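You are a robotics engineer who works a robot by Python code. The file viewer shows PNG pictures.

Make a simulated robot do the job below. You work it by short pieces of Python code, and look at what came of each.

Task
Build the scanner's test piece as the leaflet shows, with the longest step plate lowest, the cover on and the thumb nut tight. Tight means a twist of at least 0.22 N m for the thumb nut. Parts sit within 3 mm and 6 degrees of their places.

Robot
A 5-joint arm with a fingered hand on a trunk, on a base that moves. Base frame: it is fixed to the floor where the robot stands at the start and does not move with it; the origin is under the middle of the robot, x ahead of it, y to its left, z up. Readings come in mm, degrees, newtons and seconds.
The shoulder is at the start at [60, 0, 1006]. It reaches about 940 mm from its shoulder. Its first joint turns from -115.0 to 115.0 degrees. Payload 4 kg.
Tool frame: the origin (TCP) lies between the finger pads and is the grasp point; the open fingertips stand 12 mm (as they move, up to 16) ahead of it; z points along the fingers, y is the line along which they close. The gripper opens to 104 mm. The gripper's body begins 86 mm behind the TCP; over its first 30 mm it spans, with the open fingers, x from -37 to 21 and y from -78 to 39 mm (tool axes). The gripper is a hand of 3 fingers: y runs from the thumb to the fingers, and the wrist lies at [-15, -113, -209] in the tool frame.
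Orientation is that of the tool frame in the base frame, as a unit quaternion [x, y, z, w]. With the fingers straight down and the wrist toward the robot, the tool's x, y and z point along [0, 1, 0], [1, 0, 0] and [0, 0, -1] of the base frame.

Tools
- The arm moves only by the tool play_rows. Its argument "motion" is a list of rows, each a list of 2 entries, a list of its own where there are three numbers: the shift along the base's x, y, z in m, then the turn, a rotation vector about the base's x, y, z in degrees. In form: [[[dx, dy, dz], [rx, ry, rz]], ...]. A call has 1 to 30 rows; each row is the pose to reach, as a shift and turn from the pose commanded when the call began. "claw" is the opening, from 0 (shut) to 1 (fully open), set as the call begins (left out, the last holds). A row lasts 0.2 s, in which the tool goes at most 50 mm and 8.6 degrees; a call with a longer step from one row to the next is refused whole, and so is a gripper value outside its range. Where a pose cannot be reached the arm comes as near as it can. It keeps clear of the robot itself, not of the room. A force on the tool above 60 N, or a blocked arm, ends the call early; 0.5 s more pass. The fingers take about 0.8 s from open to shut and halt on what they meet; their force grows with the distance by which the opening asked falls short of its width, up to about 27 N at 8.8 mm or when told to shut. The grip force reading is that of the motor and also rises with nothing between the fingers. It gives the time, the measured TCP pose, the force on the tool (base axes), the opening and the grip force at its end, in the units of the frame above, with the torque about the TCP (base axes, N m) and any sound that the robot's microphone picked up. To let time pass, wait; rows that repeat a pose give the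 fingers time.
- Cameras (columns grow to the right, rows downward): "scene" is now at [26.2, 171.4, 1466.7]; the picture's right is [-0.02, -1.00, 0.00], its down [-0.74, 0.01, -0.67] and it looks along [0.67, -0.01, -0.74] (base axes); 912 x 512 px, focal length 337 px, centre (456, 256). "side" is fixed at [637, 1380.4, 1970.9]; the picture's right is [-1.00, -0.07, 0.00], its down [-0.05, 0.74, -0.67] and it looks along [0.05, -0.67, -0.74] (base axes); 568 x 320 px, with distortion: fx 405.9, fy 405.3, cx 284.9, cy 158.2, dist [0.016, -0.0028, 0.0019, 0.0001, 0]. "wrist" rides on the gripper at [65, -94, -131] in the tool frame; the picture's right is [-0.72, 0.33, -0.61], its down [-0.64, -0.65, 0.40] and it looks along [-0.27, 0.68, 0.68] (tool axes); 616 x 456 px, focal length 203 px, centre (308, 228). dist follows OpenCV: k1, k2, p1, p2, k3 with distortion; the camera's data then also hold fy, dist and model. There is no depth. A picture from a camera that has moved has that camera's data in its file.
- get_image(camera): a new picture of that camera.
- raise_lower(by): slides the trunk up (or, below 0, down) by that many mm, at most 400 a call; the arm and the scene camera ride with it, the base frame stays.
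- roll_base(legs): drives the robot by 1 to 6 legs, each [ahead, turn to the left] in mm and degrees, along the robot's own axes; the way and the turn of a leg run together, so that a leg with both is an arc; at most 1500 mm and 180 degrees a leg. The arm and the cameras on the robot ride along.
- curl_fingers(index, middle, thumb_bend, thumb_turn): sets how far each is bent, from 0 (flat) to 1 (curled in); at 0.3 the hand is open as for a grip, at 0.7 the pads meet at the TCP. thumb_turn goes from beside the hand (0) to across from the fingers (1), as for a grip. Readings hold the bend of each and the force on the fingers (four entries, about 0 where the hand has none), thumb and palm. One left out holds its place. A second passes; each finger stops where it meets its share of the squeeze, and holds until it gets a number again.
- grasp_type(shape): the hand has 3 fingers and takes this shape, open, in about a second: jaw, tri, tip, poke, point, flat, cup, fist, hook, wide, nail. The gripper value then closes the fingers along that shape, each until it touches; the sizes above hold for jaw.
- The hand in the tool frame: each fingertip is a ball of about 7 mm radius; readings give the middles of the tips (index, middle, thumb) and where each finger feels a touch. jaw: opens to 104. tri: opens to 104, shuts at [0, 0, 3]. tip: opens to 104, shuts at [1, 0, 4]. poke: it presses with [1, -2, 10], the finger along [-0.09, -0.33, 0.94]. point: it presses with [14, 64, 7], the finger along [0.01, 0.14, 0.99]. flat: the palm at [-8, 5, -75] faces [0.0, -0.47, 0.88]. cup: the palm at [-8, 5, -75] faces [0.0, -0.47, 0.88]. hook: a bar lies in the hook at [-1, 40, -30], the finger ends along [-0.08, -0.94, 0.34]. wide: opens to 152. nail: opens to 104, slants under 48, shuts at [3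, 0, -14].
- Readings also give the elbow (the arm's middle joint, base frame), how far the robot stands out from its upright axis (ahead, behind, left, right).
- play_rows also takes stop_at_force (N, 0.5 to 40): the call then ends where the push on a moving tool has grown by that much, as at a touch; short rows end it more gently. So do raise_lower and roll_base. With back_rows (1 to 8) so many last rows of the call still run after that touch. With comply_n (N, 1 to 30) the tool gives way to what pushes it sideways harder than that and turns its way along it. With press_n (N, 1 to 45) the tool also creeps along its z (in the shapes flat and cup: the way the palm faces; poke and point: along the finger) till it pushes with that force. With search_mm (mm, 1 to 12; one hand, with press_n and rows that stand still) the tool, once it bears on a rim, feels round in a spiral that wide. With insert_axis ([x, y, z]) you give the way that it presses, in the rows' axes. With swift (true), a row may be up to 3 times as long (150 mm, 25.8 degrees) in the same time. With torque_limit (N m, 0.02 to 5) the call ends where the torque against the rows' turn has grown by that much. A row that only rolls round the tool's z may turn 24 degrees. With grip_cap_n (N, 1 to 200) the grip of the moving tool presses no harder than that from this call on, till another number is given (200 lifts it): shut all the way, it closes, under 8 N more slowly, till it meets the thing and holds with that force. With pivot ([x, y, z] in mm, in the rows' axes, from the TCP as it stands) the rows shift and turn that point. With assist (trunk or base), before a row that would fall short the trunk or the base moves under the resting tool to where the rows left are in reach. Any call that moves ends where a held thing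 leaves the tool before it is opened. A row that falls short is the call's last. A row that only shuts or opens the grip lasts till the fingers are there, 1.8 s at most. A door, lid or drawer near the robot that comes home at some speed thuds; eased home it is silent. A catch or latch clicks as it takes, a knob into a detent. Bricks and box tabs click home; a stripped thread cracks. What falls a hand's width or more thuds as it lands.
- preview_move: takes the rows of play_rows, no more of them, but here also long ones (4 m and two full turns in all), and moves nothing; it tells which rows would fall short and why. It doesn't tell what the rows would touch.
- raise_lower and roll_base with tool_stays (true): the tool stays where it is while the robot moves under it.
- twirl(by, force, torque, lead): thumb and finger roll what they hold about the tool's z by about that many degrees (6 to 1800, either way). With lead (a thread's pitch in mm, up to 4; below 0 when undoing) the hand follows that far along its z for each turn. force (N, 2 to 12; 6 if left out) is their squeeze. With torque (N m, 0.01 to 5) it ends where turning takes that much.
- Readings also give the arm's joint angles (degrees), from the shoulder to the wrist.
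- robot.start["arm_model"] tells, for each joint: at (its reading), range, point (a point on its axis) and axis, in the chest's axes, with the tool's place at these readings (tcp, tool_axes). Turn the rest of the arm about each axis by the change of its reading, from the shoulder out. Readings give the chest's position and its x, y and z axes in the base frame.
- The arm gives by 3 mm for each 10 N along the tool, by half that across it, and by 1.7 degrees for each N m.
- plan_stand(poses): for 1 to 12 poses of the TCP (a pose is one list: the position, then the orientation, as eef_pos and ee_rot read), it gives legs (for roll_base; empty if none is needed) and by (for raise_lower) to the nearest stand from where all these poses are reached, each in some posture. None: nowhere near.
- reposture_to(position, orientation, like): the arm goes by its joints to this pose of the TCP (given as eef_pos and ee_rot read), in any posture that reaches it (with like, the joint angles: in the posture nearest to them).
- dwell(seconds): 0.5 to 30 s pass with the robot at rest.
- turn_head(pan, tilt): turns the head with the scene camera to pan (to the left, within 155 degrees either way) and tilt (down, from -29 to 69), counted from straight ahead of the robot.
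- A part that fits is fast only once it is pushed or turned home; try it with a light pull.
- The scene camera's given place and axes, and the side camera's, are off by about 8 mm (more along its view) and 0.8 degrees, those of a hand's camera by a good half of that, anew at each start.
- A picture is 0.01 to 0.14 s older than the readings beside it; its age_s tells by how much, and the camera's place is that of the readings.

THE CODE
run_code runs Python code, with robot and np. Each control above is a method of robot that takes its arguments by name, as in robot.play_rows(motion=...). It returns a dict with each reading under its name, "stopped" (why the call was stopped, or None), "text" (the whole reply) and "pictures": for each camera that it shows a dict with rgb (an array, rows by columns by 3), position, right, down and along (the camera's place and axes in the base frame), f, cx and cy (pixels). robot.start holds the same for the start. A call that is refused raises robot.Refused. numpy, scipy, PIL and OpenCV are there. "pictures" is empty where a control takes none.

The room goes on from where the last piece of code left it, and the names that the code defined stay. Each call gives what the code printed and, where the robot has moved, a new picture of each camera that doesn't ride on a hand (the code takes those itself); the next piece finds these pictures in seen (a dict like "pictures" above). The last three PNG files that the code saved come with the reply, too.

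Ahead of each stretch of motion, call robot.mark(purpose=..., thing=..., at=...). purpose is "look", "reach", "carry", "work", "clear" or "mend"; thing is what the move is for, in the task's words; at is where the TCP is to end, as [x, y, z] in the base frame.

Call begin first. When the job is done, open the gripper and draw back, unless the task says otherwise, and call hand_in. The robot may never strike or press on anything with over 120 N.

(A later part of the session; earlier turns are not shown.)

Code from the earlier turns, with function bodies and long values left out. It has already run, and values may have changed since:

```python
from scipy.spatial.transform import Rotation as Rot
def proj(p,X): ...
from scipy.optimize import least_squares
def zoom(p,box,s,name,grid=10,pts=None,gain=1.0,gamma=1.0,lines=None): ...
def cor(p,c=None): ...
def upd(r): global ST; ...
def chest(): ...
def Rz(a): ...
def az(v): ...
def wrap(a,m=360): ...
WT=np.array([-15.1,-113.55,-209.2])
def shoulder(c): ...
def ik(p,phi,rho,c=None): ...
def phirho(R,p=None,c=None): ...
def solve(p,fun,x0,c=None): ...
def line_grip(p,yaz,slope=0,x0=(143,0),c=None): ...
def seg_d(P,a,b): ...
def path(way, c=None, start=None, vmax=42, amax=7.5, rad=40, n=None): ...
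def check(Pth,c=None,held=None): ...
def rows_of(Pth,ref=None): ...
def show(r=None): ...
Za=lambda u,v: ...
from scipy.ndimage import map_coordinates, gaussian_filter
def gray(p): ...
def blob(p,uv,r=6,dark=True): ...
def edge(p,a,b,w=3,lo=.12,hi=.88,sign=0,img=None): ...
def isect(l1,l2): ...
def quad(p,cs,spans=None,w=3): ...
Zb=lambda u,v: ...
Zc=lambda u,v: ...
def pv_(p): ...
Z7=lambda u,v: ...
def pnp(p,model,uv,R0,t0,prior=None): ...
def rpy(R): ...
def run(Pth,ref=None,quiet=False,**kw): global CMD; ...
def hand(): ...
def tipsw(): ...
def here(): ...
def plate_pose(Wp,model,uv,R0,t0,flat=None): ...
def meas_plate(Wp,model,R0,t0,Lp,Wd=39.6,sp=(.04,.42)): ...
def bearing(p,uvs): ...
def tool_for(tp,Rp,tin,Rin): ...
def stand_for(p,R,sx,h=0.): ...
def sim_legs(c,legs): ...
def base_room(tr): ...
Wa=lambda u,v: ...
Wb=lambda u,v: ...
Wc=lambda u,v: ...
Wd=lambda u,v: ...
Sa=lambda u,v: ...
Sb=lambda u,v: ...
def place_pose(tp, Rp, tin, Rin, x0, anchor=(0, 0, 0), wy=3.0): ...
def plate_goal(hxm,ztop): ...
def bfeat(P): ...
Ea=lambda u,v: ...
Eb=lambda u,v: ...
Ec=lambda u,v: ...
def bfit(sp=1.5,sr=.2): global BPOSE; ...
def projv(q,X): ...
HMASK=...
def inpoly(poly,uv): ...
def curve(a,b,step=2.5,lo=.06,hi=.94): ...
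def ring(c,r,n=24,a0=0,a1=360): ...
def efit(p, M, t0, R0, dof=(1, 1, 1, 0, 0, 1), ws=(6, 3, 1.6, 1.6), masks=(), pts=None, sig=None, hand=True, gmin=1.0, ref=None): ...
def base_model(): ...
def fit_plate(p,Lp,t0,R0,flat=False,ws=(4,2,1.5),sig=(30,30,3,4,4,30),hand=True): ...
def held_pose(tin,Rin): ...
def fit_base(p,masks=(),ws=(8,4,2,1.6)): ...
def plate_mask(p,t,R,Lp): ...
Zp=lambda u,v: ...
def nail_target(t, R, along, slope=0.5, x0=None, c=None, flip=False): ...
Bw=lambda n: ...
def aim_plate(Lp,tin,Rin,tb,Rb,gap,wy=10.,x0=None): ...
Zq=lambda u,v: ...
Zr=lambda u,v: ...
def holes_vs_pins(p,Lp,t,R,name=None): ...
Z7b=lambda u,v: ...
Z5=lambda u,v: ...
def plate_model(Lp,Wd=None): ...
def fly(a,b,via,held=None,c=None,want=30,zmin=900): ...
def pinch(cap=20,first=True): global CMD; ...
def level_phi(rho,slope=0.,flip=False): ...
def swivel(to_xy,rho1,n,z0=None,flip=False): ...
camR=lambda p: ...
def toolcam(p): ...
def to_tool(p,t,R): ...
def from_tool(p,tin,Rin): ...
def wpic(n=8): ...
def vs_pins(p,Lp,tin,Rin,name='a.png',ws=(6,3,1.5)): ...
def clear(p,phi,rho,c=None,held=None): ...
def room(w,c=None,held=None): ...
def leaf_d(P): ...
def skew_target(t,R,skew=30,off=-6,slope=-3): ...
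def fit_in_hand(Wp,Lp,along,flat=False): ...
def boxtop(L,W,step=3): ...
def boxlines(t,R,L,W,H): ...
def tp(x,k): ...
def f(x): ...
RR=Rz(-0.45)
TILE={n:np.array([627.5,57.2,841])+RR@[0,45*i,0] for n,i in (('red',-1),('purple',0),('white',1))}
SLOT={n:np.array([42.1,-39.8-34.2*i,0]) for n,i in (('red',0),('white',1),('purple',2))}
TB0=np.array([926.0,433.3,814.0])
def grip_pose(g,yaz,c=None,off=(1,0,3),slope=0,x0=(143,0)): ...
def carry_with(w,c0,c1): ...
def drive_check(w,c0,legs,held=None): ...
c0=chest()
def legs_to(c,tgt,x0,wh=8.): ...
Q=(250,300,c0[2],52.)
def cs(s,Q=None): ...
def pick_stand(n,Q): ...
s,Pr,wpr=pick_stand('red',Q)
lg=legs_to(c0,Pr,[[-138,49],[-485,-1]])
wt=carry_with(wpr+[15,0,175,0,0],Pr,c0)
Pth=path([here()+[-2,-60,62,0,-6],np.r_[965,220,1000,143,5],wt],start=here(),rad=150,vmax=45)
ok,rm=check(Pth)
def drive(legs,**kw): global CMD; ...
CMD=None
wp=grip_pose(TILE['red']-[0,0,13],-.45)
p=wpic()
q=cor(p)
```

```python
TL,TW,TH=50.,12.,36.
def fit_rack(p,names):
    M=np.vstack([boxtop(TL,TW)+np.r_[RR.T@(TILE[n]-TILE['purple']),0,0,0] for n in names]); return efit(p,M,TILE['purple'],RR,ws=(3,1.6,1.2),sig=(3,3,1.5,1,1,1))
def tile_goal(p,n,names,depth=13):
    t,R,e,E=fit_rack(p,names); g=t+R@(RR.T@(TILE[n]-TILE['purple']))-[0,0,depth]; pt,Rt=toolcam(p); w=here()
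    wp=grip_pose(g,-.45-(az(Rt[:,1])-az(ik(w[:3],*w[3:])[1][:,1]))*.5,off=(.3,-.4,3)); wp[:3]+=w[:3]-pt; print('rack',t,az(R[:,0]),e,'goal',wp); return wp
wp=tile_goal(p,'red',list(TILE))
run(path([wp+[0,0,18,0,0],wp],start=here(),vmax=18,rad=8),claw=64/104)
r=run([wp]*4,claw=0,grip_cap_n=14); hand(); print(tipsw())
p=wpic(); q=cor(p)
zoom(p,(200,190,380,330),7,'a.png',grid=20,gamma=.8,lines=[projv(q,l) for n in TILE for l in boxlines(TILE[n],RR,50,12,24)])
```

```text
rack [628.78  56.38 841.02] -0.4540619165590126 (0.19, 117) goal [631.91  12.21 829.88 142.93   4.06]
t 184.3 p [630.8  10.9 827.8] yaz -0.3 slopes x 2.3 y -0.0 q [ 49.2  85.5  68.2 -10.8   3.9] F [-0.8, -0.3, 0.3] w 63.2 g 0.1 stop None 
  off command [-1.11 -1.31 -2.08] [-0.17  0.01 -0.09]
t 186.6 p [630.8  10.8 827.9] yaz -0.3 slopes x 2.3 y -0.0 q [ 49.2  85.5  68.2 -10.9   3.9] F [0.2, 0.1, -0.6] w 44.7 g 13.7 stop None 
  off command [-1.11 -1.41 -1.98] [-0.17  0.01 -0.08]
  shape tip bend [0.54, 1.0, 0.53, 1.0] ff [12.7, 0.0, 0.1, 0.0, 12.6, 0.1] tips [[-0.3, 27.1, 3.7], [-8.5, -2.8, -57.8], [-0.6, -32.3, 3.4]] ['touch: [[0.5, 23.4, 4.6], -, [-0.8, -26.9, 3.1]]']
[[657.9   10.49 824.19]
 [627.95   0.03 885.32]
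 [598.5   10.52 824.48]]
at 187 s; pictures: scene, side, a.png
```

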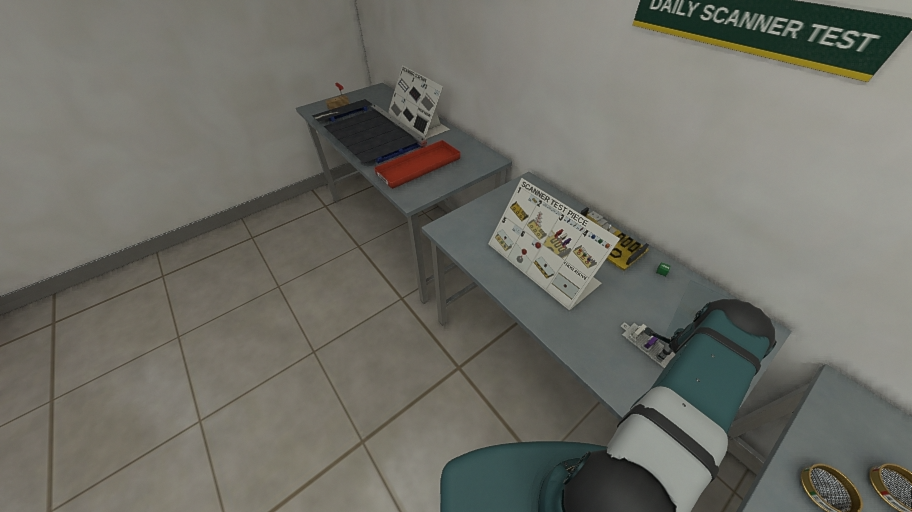

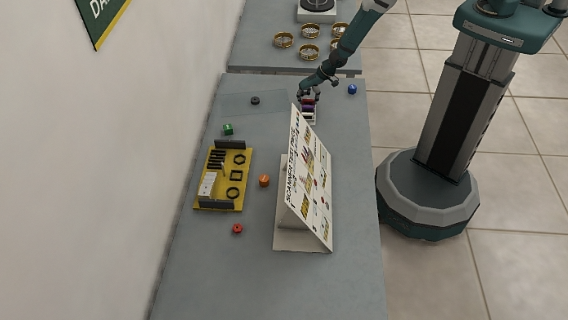

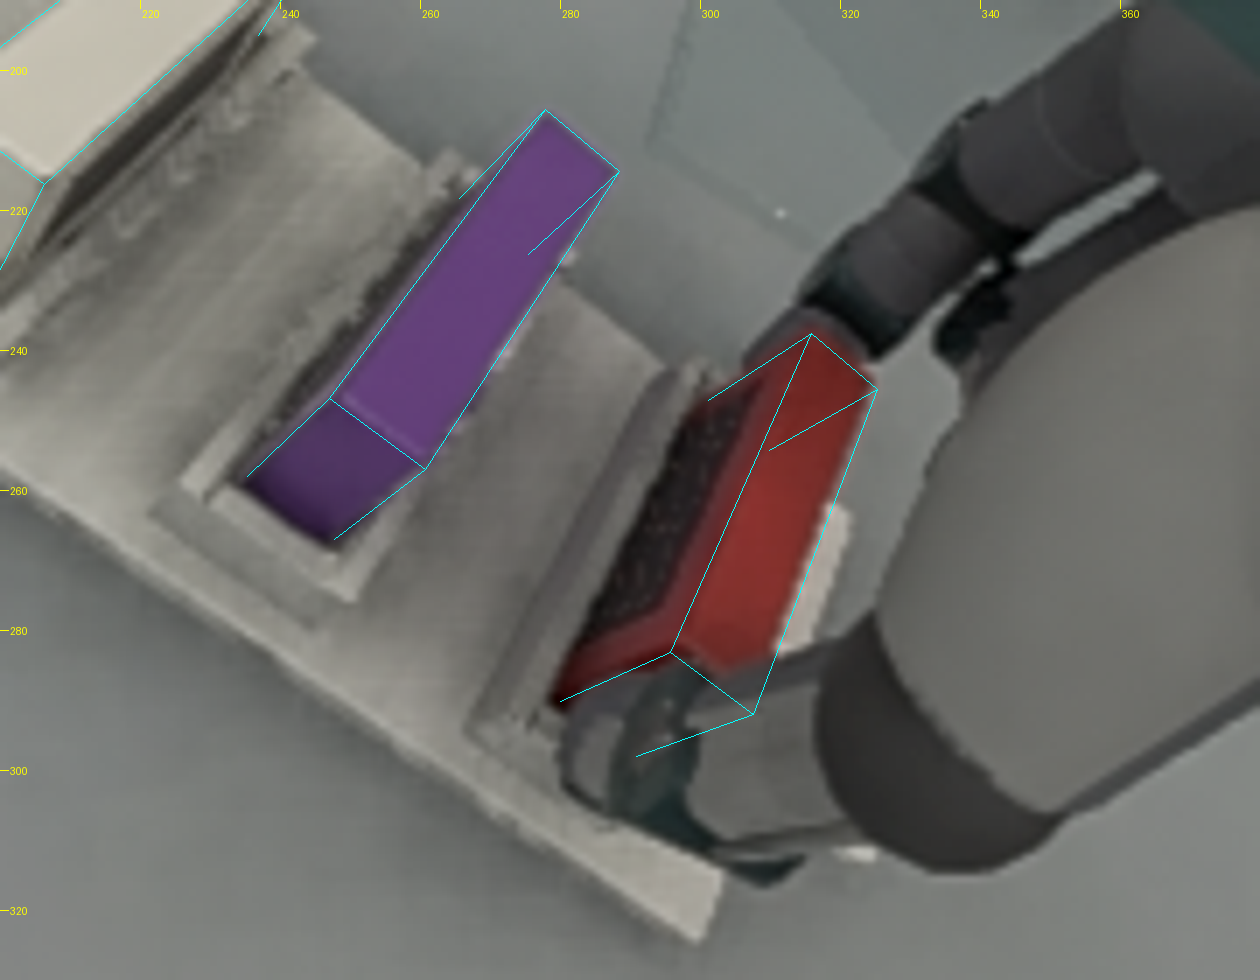

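```python
HM_NAIL=HMASK
HM_TIP=np.array([(277,292),(284,287),(296,281),(304,283),(312,279),(322,274),(330,250),(331,236),(326,243),(318,236),(312,232),(330,212),(338,200),(360,184),(380,174),(616,174),(616,456),(470,420),(440,330),(400,282),(350,320),(305,322),(280,306)],float)
HMASK=HM_TIP
def tile_edges(full=True):
    a,b,H=TL/2,TW/2,TH
    M=[curve((-a,-b,0),(a,-b,0),2),curve((-a,b,0),(a,b,0),2),curve((a,-b,0),(a,b,0),1.5,.2,.8),curve((-a,b,-2),(-a,b,-H if full else -23),2),curve((a,b,-16),(a,b,-H if full else -23),2)]
    if full: M+=[curve((-a,b,-H),(a,b,-H),2),curve((-a,b,-H),(-a,-b,-H),2)]
    return np.vstack(M)
def fit_tile(p,t0,R0,full=True,ws=(3,1.6,1.2),sig=(2,2,2,4,2,2)): return efit(p,tile_edges(full),t0,R0,dof=(1,1,1,1,1,1),ws=ws,sig=sig)
t,R,e,E=fit_tile(p,TILE['red'],RR,False,sig=(2,2,1,.7,.3,.5)); tT,RT=to_tool(p,t,R); print(t,rpy(R),e,tT)
def ahead_for(tp,Rp,tin,Rin,c,d0):
    def f(d):
        cc=cs(-d[0],c); Rt=Rp@Rin.T; pt=tp-Rt@tin; a=Rt@[0,.6018,.7986]; W=pt+Rt@WT-shoulder(cc); return [wrap(az(W)-az(a))]
    return least_squares(f,[d0],diff_step=1e-3).x[0]
def pose_at(tp,Rp,tin,Rin,c,x0=(143,0),anchor=(0,0,0),wy=3.):
    goal=np.array(tp)+Rp@np.array(anchor,float); a=tin+Rin@np.array(anchor,float)
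    def f(v):
        R=ik(v[:3],v[3],v[4],c)[1]; e=np.degrees(Rot.from_matrix(R@Rin@Rp.T).as_rotvec()); return np.r_[(v[:3]+R@a-goal)*10,e*[1,1,wy]]
    s=least_squares(f,np.r_[goal,x0]); return s.x,s.fun[3:]/[1,1,wy]
HT=[((0,-25,18),(0,25,18),8)]
def tile_over(n,tin,Rin,zt=975):
    c=chest(); tp=TB0+RR@SLOT[n]+[0,0,TH]; d=ahead_for(tp,RR,tin,Rin,c,400.); c1=cs(-d,c); ws,e=pose_at(tp,RR,tin,Rin,c1); print('drive',d,np.round(c1),'seat',ws,e)
    wh=carry_with(np.r_[ws[:2],zt,ws[3:]],c1,c); drive_check(wh,c,[[d,0]],HT); w0=here()
    Pth=np.vstack([[w0+[0,0,z,0,0] for z in (3,10)],path([w0+[0,0,60,0,0],wh],start=w0+[0,0,10,0,0],rad=45,vmax=42)]); ok,rm=check(Pth[4:],held=HT); assert ok and rm>15
    return Pth,d,ws
Pth,d,ws=tile_over('red',tT,RT)
robot.mark(purpose='carry',thing='red tile',at=[float(v) for v in ws[:3]])
r=run(Pth); hand()
p=wpic(); t,R,e,E=fit_tile(p,*from_tool(p,tT,RT)); print(t,rpy(R),e,to_tool(p,t,R)[0])
zoom(p,(240,210,360,330),8,'a.png',grid=20,gamma=.8,pts=E,lines=[projv(cor(p),l) for l in boxlines(t,R,50,12,36)])
```

```text
[628.82  12.51 840.95] [2.   0.   0.01] (0.23, 56) [  1.33  -0.72 -11.78]
drive 517.3864747935845 [ 266.  322. 1350.   52.] seat [968.46 392.31 838.18 142.96   4.02] [-0. -0. -0.]
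drive ends [266.27 321.65  52.08] base room [ 30.77 140.38] hand room (40, 'fing_wall', array([958., 379., 975.])) hand ends [958. 379. 975.]
rows 3 all reachable True least room (107, 'upper_mast') at [640.19  -0.29 927.72 142.94   4.04] end q [51.58 65.2  81.23 -3.47  4.02]
t 188.5 p [649.6 -17.4 975.6] yaz -2.8 slopes x 2.4 y 0.1 q [51.7 64.9 81.9 -4.1  3.9] F [-0.3, 0.0, -0.1] w 44.4 g 14.0 stop None 
  off command [-0.89 -1.56  0.6 ] [ 0.01 -0.13 -0.14]
  shape tip bend [0.54, 1.0, 0.53, 1.0] ff [12.7, 0.0, 0.0, 0.0, 12.7, 0.1] tips [[-0.3, 27.1, 3.7], [-9.3, -3.7, -58.8], [-0.6, -32.3, 3.4]] ['touch: [[0.5, 22.9, 3.8], -, [0.0, -27.3, 3.1]]']
[ 643.98   -7.18 1001.86] [-5.96 -6.62 -8.  ] (0.16, 97) [ 10.73  -4.34 -26.25]
at 188 s; pictures: scene, side, a.png
```

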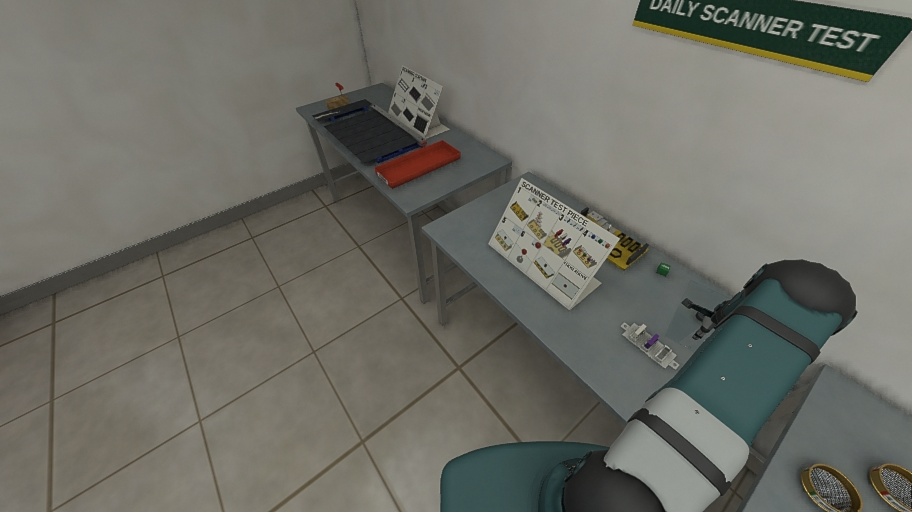

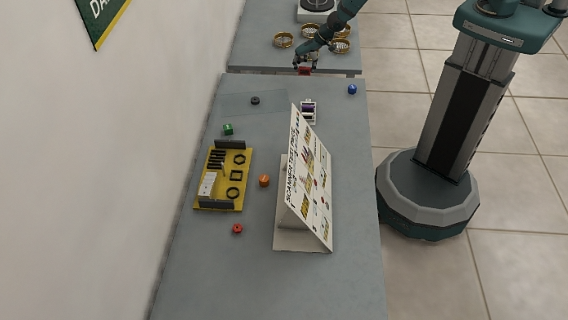

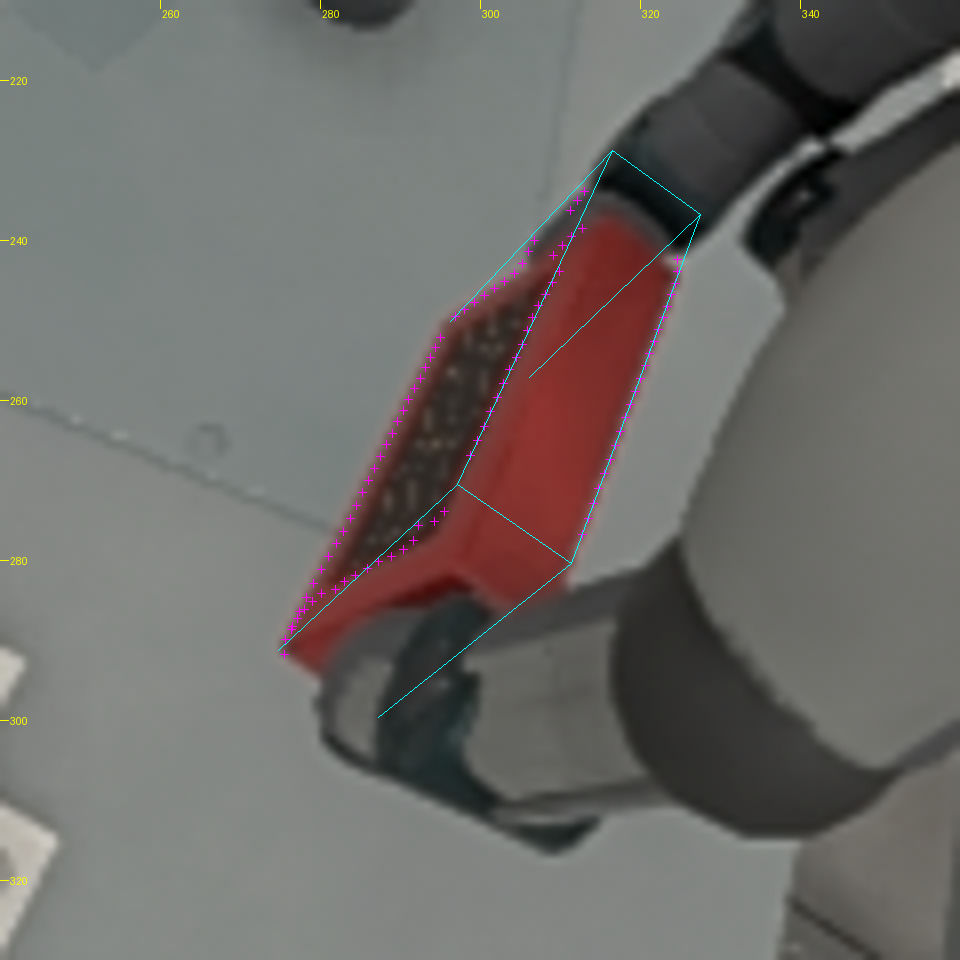

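```python
def tile_draw(p,t,R):
    L=boxlines(t,R,50,12,36); c=np.array([(25,6,-36),(-25,6,-36),(-25,-6,-36)])@R.T+t; return [projv(cor(p),l) for l in L+[c]]
t,R=from_tool(p,tT,RT); print(t,rpy(R))
zoom(p,(260,220,340,310),12,'a.png',grid=10,gamma=.8,lines=tile_draw(p,t,R))
```

```text
[647.23 -16.13 987.02] [-0.47  0.21 -0.03]
at 188 s; pictures: a.png
```

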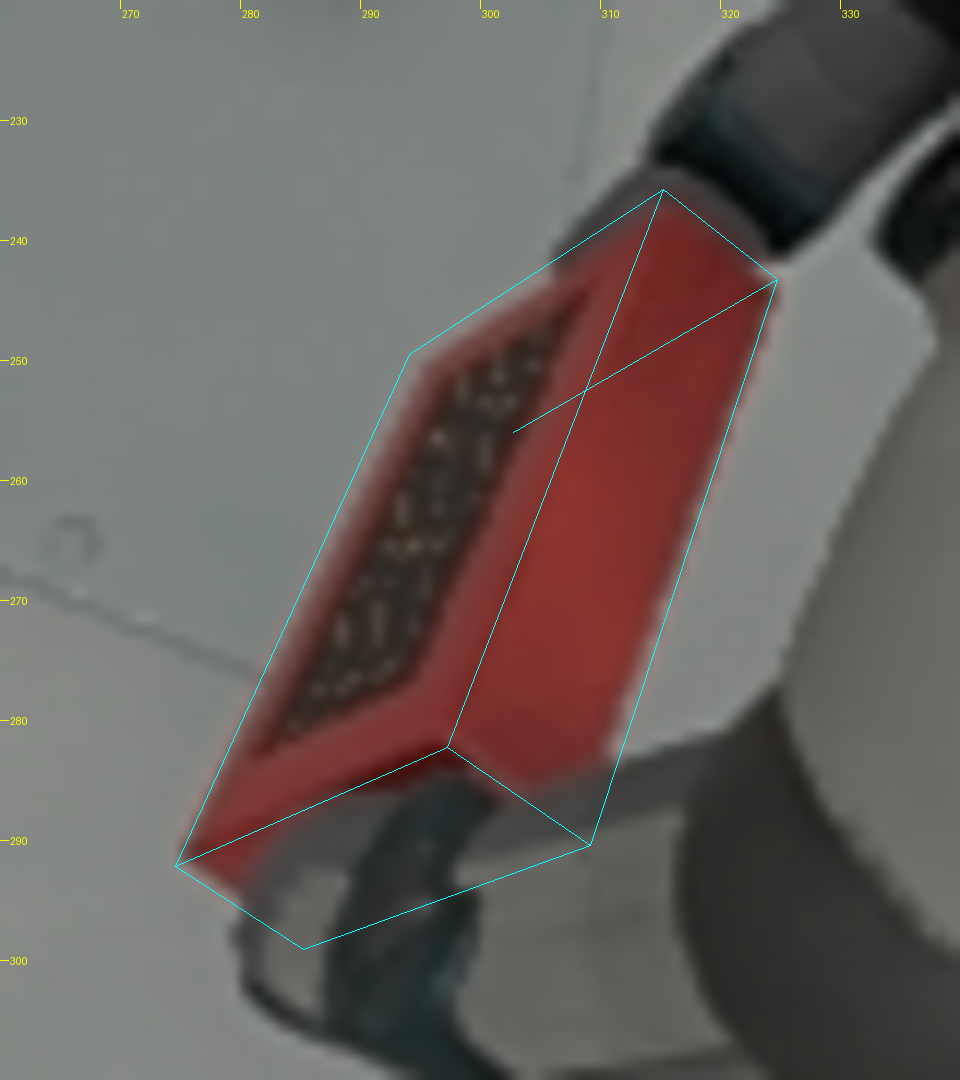

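```python
CH={'red':[1,-.5,-.5],'purple':[.4,-1,.6],'white':[.33,.33,.33],'green':[-.6,1,-.4],'blue':[-.7,-.3,1],'orange':[1,0,-1]}
def sfit(p,M,t0,R0,ch,mid,ws=(3,2,1.5),sig=(1,1,.7,4,1,2),piv=(0,0,0),masks=(),gmin=2):
    q=cor(p); img=gaussian_filter(p['rgb'].astype(float)@np.array(ch),.5); piv=np.array(piv,float); x=np.zeros(6)
    def un(x):
        R=R0@Rot.from_rotvec(np.radians(x[3:])).as_matrix(); return t0+R0@(piv+x[:3])-R@piv,R
    for w in ws:
        t,R=un(x); U=projv(q,M[:,:3]@R.T+t); T_=projv(q,(M[:,:3]+.5*M[:,3:6])@R.T+t)-U; T_/=np.linalg.norm(T_,axis=1)[:,None]; N=np.c_[-T_[:,1],T_[:,0]]
        N*=np.sign(((proj(q,t+R@np.array(mid,float))-U)*N).sum(1))[:,None]; ok=np.ones(len(U),bool)
        for m in list(masks)+[HMASK]: ok&=~inpoly(m,U)
        s=np.arange(-w-1,w+1.01,.2); Qp=U[:,None]+s[None,:,None]*N[:,None]-.5
        V=np.mean([map_coordinates(img,[Qp[...,1]+k*T_[:,None,1],Qp[...,0]+k*T_[:,None,0]],order=1) for k in(-.8,0,.8)],0)
        G=np.gradient(gaussian_filter(V,(0,2)),axis=1)/.2; i=(G*(np.abs(s)<=w)*np.exp(-.5*(s/(1.2*w))**2)).argmax(1); g=G[np.arange(len(G)),i]
        wt=np.clip(G-.7*g[:,None],0,None)*(np.abs(s[None]-s[i][:,None])<1.1); off=(wt*s).sum(1)/np.maximum(wt.sum(1),1e-9); ok&=g>gmin; E=(U+off[:,None]*N)[ok]
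        def f(x):
            tt,R_=un(x); r=((projv(q,M[ok,:3]@R_.T+tt)-E)*N[ok]).sum(1); r=np.sign(r)*np.sqrt(np.log1p((r/.5)**2))*.5
            return np.r_[r,x/np.array(sig)*.8]
        so=least_squares(f,x); x=so.x
    return (*un(x),(round(float(np.median(np.abs(so.fun[:-6]))),2),int(ok.sum()),x.round(2)),E)
a,b=TL/2,TW/2
TSIL=np.vstack([curve((-a,-b,0),(a,-b,0),2),curve((a,-b,0),(a,b,0),1.5,.2,.8),curve((a,b,-16),(a,b,-TH),2),curve((-a,b,-TH),(a,b,-TH),2),curve((-a,b,-TH),(-a,-b,-TH),1.2,.1,.5)])
def tile_in_hand(p,n,tin,Rin):
    t,R,e,E=sfit(p,TSIL,*from_tool(p,tin,Rin),CH[n],(0,0,-18),piv=(0,0,-16)); print('tile',t,rpy(R),e); zoom(p,(260,220,340,310),10,'a.png',grid=10,gamma=.8,lines=tile_draw(p,t,R),pts=E); return to_tool(p,t,R)
tT2,RT2=tile_in_hand(p,'red',tT,RT)
c=chest(); tp=TB0+RR@SLOT['red']+[0,0,TH]; print(ahead_for(tp,RR,tT2,RT2,c,400.))
```

```text
tile [647.42 -15.83 986.71] [-2.09  0.24 -1.5 ] (0.08, 68, array([ 0.19, -0.11, -0.3 , -1.48, -0.01, -1.62]))
459.6950545428095
at 188 s; pictures: a.png
```

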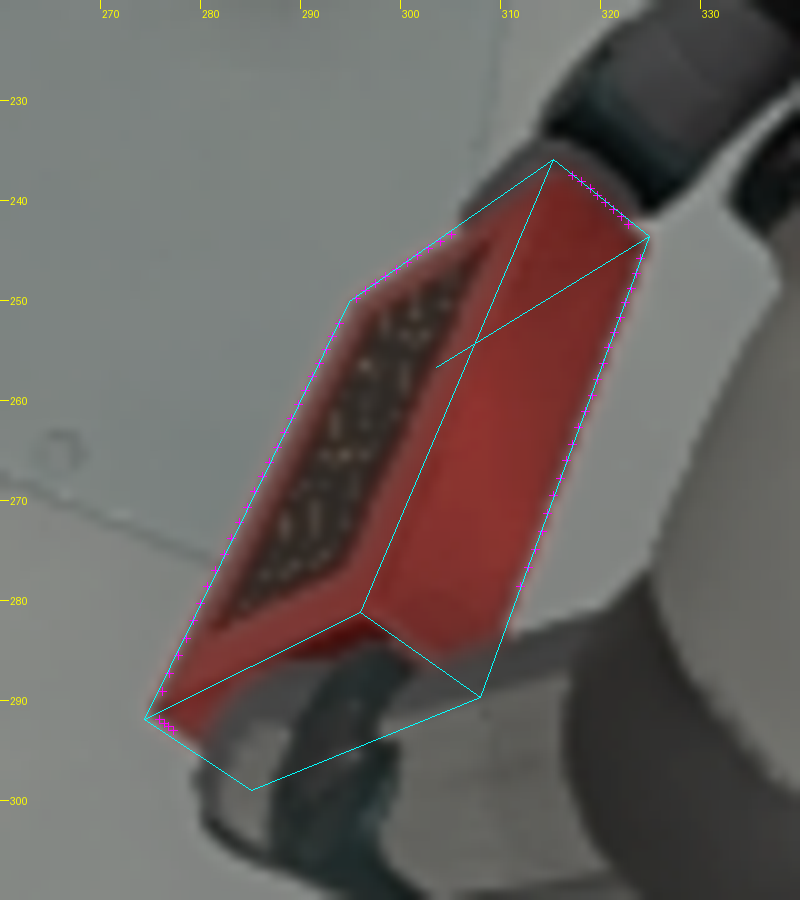

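```python
tT,RT=tT2,RT2
drive([[478,0]])
def seat_for(n,tin,Rin,tb=None,Rb=None):
    tb=TB0 if tb is None else tb; Rb=RR if Rb is None else Rb
    return pose_at(tb+Rb@(SLOT[n]+[0,0,TH]),Rb,tin,Rin,chest(),anchor=(0,0,-TH+8))
ws,e=seat_for('red',tT,RT); print(ws,e)
Pth=path([ws+[0,0,75,0,0],ws+[0,0,20,0,0]],start=here(),vmax=38,rad=40); ok,rm=check(Pth,held=HT); assert ok and rm>15
run(np.vstack([Pth,Pth[-1:]]))
def slot_model(skip=()):
    M=[]
    for n in SLOT:
        if n not in skip: M.append(boxtop(58.5,20.3,3)+np.r_[SLOT[n]+[0,0,11.26],0,0,0])
    return np.vstack(M)
def tile_mask(p,t,R,grow=2.):
    from scipy.spatial import ConvexHull
    c=np.array([(x*(25+grow),y*(6+grow),z) for x in(-1,1) for y in(-1,1) for z in(grow,-36-grow)])@R.T+t; U=projv(cor(p),c); return U[ConvexHull(U).vertices]
p=wpic(); t,R=from_tool(p,tT,RT); tb,Rb,eb,Eb_=fit_base(p,[tile_mask(p,t,R)]); print(tb,az(Rb[:,0]),eb,'tile',t,rpy(R),'slot - tile bottom',tb+Rb@(SLOT['red']+[0,0,11.3])-(t+R@[0,0,-36]))
zoom(p,(130,170,430,400),4.3,'a.png',grid=20,gamma=.65,lines=tile_draw(p,t,R)+[projv(cor(p),l) for n in SLOT for l in boxlines(tb+Rb@(SLOT[n]+[0,0,11.26]),Rb,58.5,20.3,11.26)],pts=Eb_)
```

```text
t 191.6 p [943.9 357.  974.2] yaz -2.9 slopes x 2.4 y 0.3 q [51.7 65.1 81.7 -4.1  4. ] F [-0.7, -0.6, -0.7] w 44.4 g 14.2 stop None 
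  chest [ 242.8  288.9 1349.6   51.9] expected hand [945.03 357.32 974.7  142.96   4.02] is [943.9  357.   974.2  142.67   4.02]
[968.29 392.51 838.47 142.9    5.39] [-0.65 -0.03 -0.05]
rows 5 all reachable True least room (30, 'fing_wall') at [968.29 392.51 874.4  142.9    5.39] end q [48.73 86.11 58.82 -2.03  5.39]
t 193.6 p [969.  392.3 858.5] yaz -1.1 slopes x 3.3 y 0.2 q [48.8 86.  59.  -2.3  5.4] F [-0.3, 1.1, -0.8] w 44.2 g 13.3 stop None 
  off command [ 0.71 -0.21  0.03] [ 0.07 -0.23 -0.04]
[926.09 434.24 814.75] -0.42113862034115723 (0.21, 166) tile [967.72 394.21 870.81] [-0.54  0.11 -0.64] slot - tile bottom [ 0.11  0.32 -8.76]
at 194 s; pictures: scene, side, a.png
```

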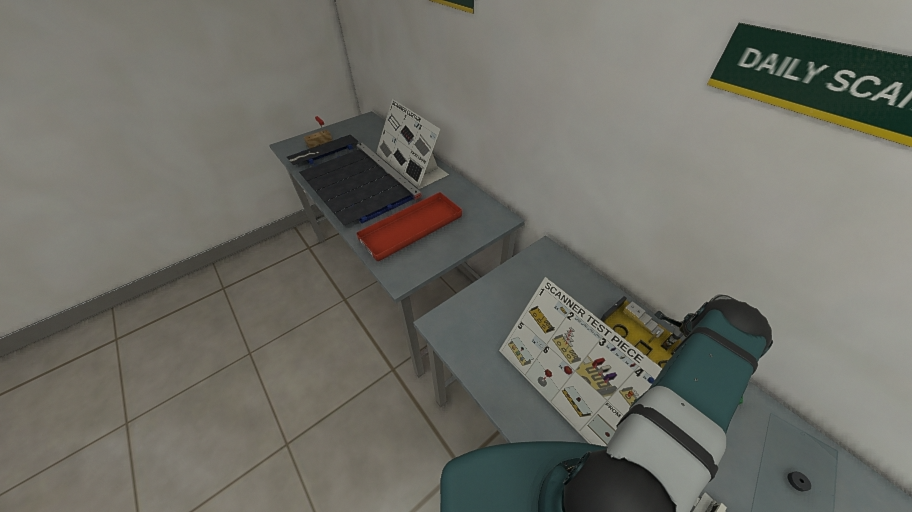

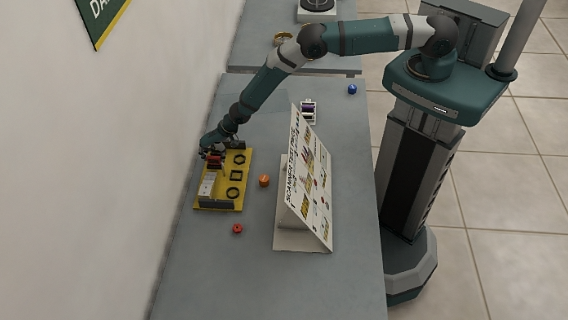

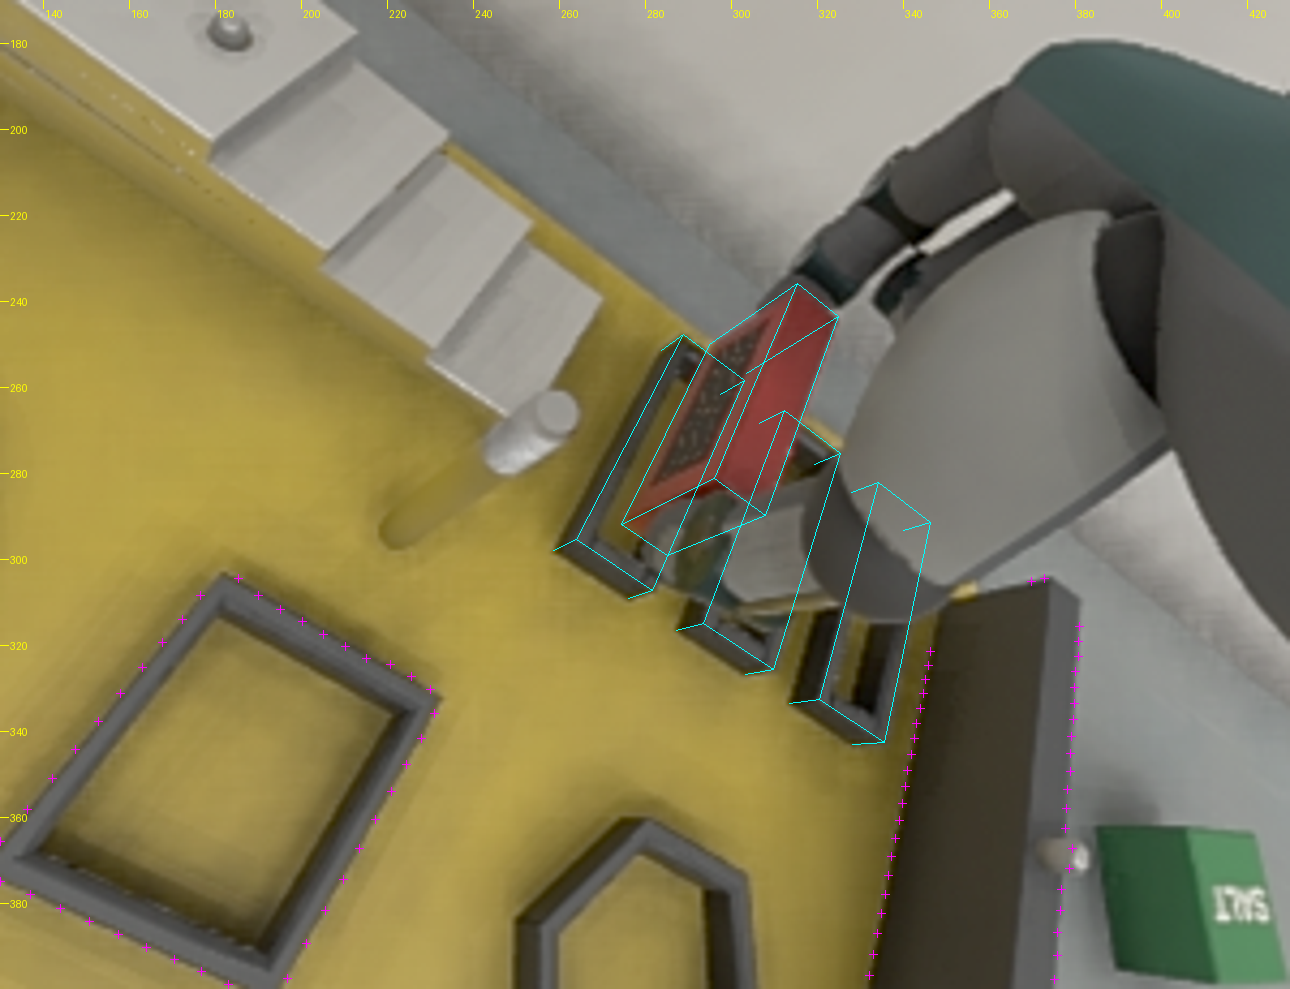

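```python
w0=here(); dd=np.array([.5,.3,0,0,0])
robot.mark(purpose='work',thing='red tile',at=[float(w0[0]),float(w0[1]),float(w0[2]-20)])
r=run([w0+dd+[0,0,-z,0,0] for z in (3,7,11,15,18,20,21.5)],stop_at_force=6); hand()
def tile_vs(n,tin,Rin,name='a.png'):
    p=wpic(); t,R,e,E=sfit(p,TSIL[:len(TSIL)-30],*from_tool(p,tin,Rin),CH[n],(0,0,-18),piv=(0,0,-16),sig=(.5,.5,.5,1,.5,.5),ws=(2,1.5)) if False else (*from_tool(p,tin,Rin),0,0)
    ms=[tile_mask(p,t,R)]+[tile_mask(p,TB0+RR@(SLOT[m]+[0,0,TH]),RR,3) for m in DONE]
    tb,Rb,eb,Eb_=fit_base(p,ms); d=tb+Rb@(SLOT[n]+[0,0,11.3])-(t+R@[0,0,-36]); print('base',tb,round(az(Rb[:,0]),2),eb,'tile',t,rpy(R),'slot rim - tile bottom',d)
    zoom(p,(220,200,380,340),7.5,name,grid=20,gamma=.65,lines=tile_draw(p,t,R)+[projv(cor(p),l) for l in boxlines(tb+Rb@(SLOT[n]+[0,0,11.26]),Rb,58.5,20.3,11.26)]); return d,p,tb,Rb
DONE=[]
d,p,tb,Rb=tile_vs('red',tT,RT)
```

```text
t 195.4 p [969.3 392.5 838.2] yaz -1.1 slopes x 3.2 y 0.0 q [48.8 89.9 54.5 -1.6  5.3] F [-1.8, 0.1, -0.8] w 43.0 g 13.2 stop None 
  off command [ 0.51 -0.31  1.23] [-0.09 -0.07  0.05]
  shape tip bend [0.54, 1.0, 0.53, 1.0] ff [13.0, 0.0, 0.0, 0.0, 14.4, 0.0] tips [[0.8, 27.6, 4.0], [-9.3, -3.7, -58.8], [0.0, -30.9, 2.8]] ['touch: [[0.6, 24.2, 4.3], -, [-0.4, -25.3, 2.8]]']
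base [926.45 434.34 814.34] -0.4 (0.23, 158) tile [968.41 393.9  849.38] [-0.45  0.1  -0.62] slot rim - tile bottom [-0.2   0.73 12.26]
at 195 s; pictures: scene, side, a.png
```

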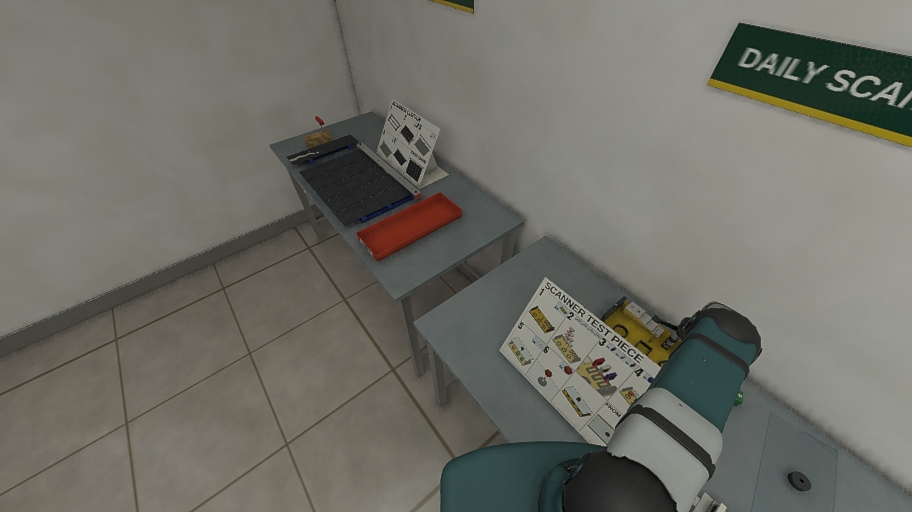

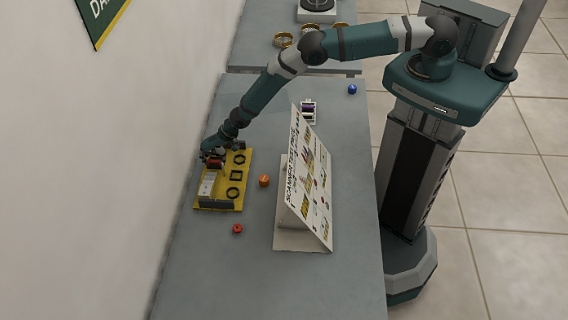

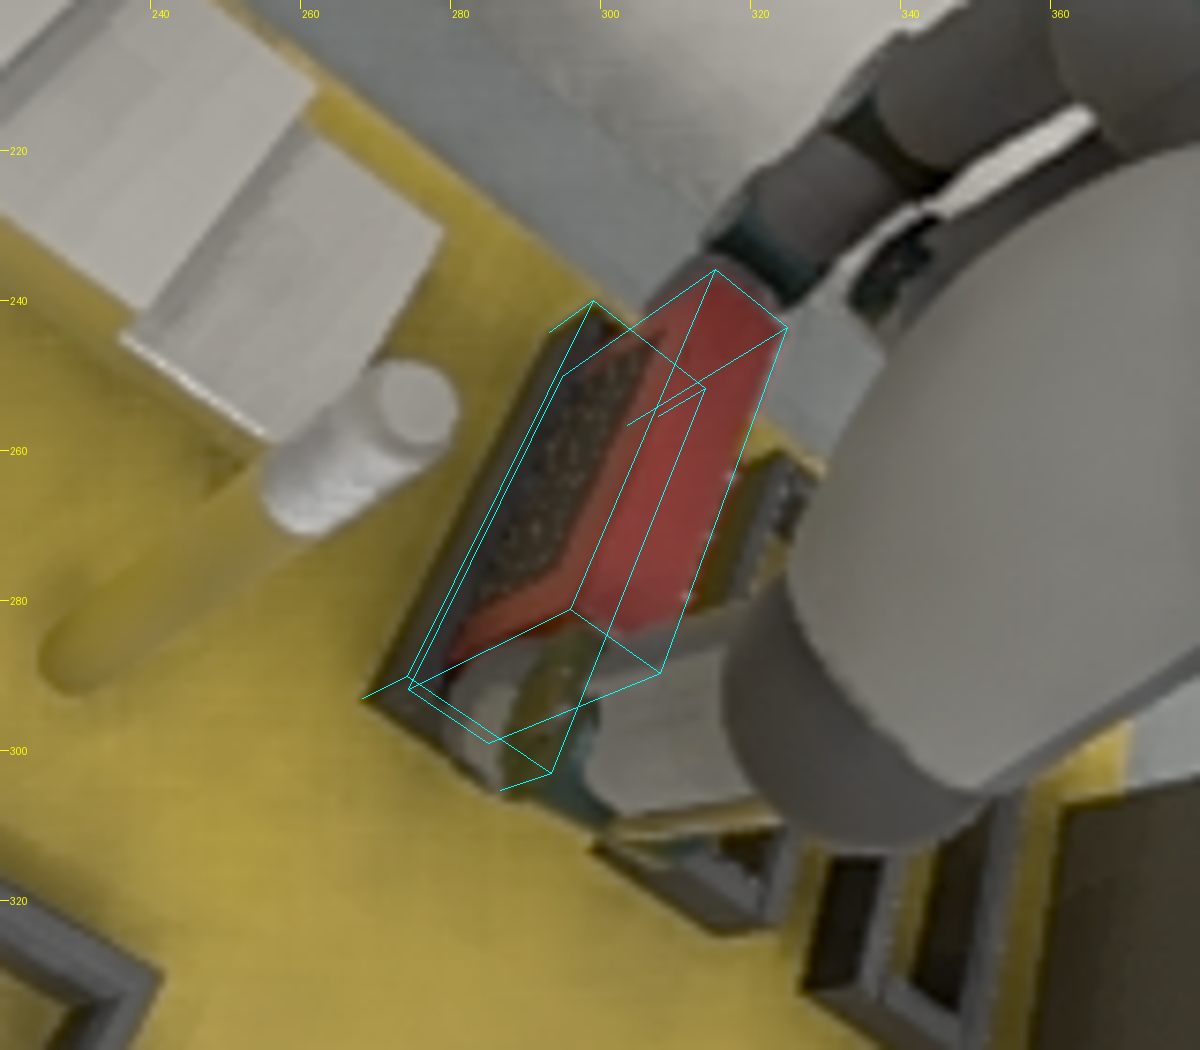

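```python
def tile_next(n):
    global Pn
    c=chest(); Qn=cs(0,c); s,Pn,wp=pick_stand(n,Qn); print('back',s,np.round(Pn),wp); w0=here()
    wu=np.r_[grip_pose(TB0+RR@SLOT[n]+[0,0,23],-.45,c)]; wu[2]=955; wu[0]-=25
    drive_check(wu,c,[[-s,0]]); Pth=path([w0+[0,0,65,0,0],wu],start=w0+[0,0,2,0,0],rad=40); ok,rm=check(Pth); assert ok and rm>15
    return s,Pth,wp
s,Pth,wp=tile_next('white'); w0=here()
robot.mark(purpose='clear',thing='red tile',at=[float(v) for v in Pth[-1][:3]])
run([w0+[0,0,dz,0,0] for dz in (-.5,0,2)],claw=66/104); hand()
run(Pth); DONE=['red']
p=wpic(); tb,Rb,eb,_=fit_base(p); zoom(p,(200,260,400,420),6,'a.png',grid=20,gamma=.65,lines=[projv(cor(p),l) for l in boxlines(tb+Rb@(SLOT['red']+[0,0,TH]),Rb,50,12,24.7)])
robot.mark(purpose='reach',thing='white tile',at=[float(v) for v in wp[:3]])
drive([[-s/1.012,0]])
wp=grip_pose(TILE['white']-[0,0,12],-.45,off=(.3,-.4,3)); print(wp)
Pth=path([wp+[10,0,75,0,0],wp+[0,0,34,0,0]],start=here(),rad=50); ok,rm=check(Pth); assert ok and rm>15
run(np.vstack([Pth,Pth[-1:]]))
p=wpic(); wp=tile_goal(p,'white',['white','purple'],12)
zoom(p,(200,190,400,350),6,'b.png',grid=20,gamma=.8,lines=[projv(cor(p),l) for n in ('white','purple') for l in boxlines(TILE[n],RR,50,12,24)])
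```

```text
back 325.0556523325364 [  42.   34. 1349.   52.] [627.85 101.16 830.99 142.99   1.11]
drive ends [41.92 33.99 51.88] base room [ 61.57 140.3 ] hand room (33, 'cam', array([815., 196., 955.])) hand ends [749. 111. 955.]
rows 5 all reachable True least room (29, 'fing_wall') at [968.79 392.81 855.11 142.9    5.39] end q [51.42 67.6  80.05 -4.66  1.11]
t 197.1 p [970.  393.1 840.4] yaz -1.1 slopes x 3.3 y 0.2 q [48.7 89.6 54.9 -1.7  5.4] F [0.1, -0.1, 0.6] w 67.4 g 0.1 stop None 
  off command [1.21 0.29 1.43] [ 0.07 -0.23  0.04]
  shape tip bend [0.44, 0.93, 0.44, 1.0] ff [0.0, 0.0, 0.0, 0.0, 0.0, 0.0] tips [[-0.1, 40.1, 3.9], [-9.2, -3.6, -46.7], [-0.3, -40.7, 3.3]] []
t 198.7 p [942.3 357.7 958.1] yaz -0.3 slopes x 0.7 y 0.1 q [51.4 67.4 80.3 -4.8  1.1] F [0.6, -0.4, 0.7] w 67.4 g 0.0 stop None 
  off command [-0.21 -0.24  3.1 ] [ 0.06 -0.08  0.12]
t 201.1 p [744.7 106.  957.1] yaz -0.3 slopes x 0.7 y 0.1 q [51.4 67.5 80.2 -4.7  1.1] F [0.3, 0.0, -0.5] w 67.4 g 0.1 stop None 
  chest [  44.6   37.  1349.2   51.9] expected hand [743.99 105.29 955.3  142.99   1.11] is [744.7  106.   957.1  142.91   1.11]
[628.25 101.87 832.   143.     0.83]
rows 6 all reachable True least room (103, 'palm_tab') at [628.25 101.87 866.   143.     0.83] end q [ 51.67  72.13  97.84 -26.97   0.83]
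t 202.6 p [630.3 102.2 864.6] yaz -0.3 slopes x 0.4 y 0.1 q [ 51.7  72.3  97.7 -27.1   0.9] F [0.1, -0.5, -0.2] w 67.4 g 0.2 stop None 
  off command [ 2.05  0.33 -1.4 ] [-0.1  -0.08  0.06]
rack [629.26  56.4  839.13] -0.20152037271698525 (0.12, 34) goal [628.37 100.29 831.94 143.     0.7 ]
at 203 s; pictures: scene, side, a.png, b.png
```

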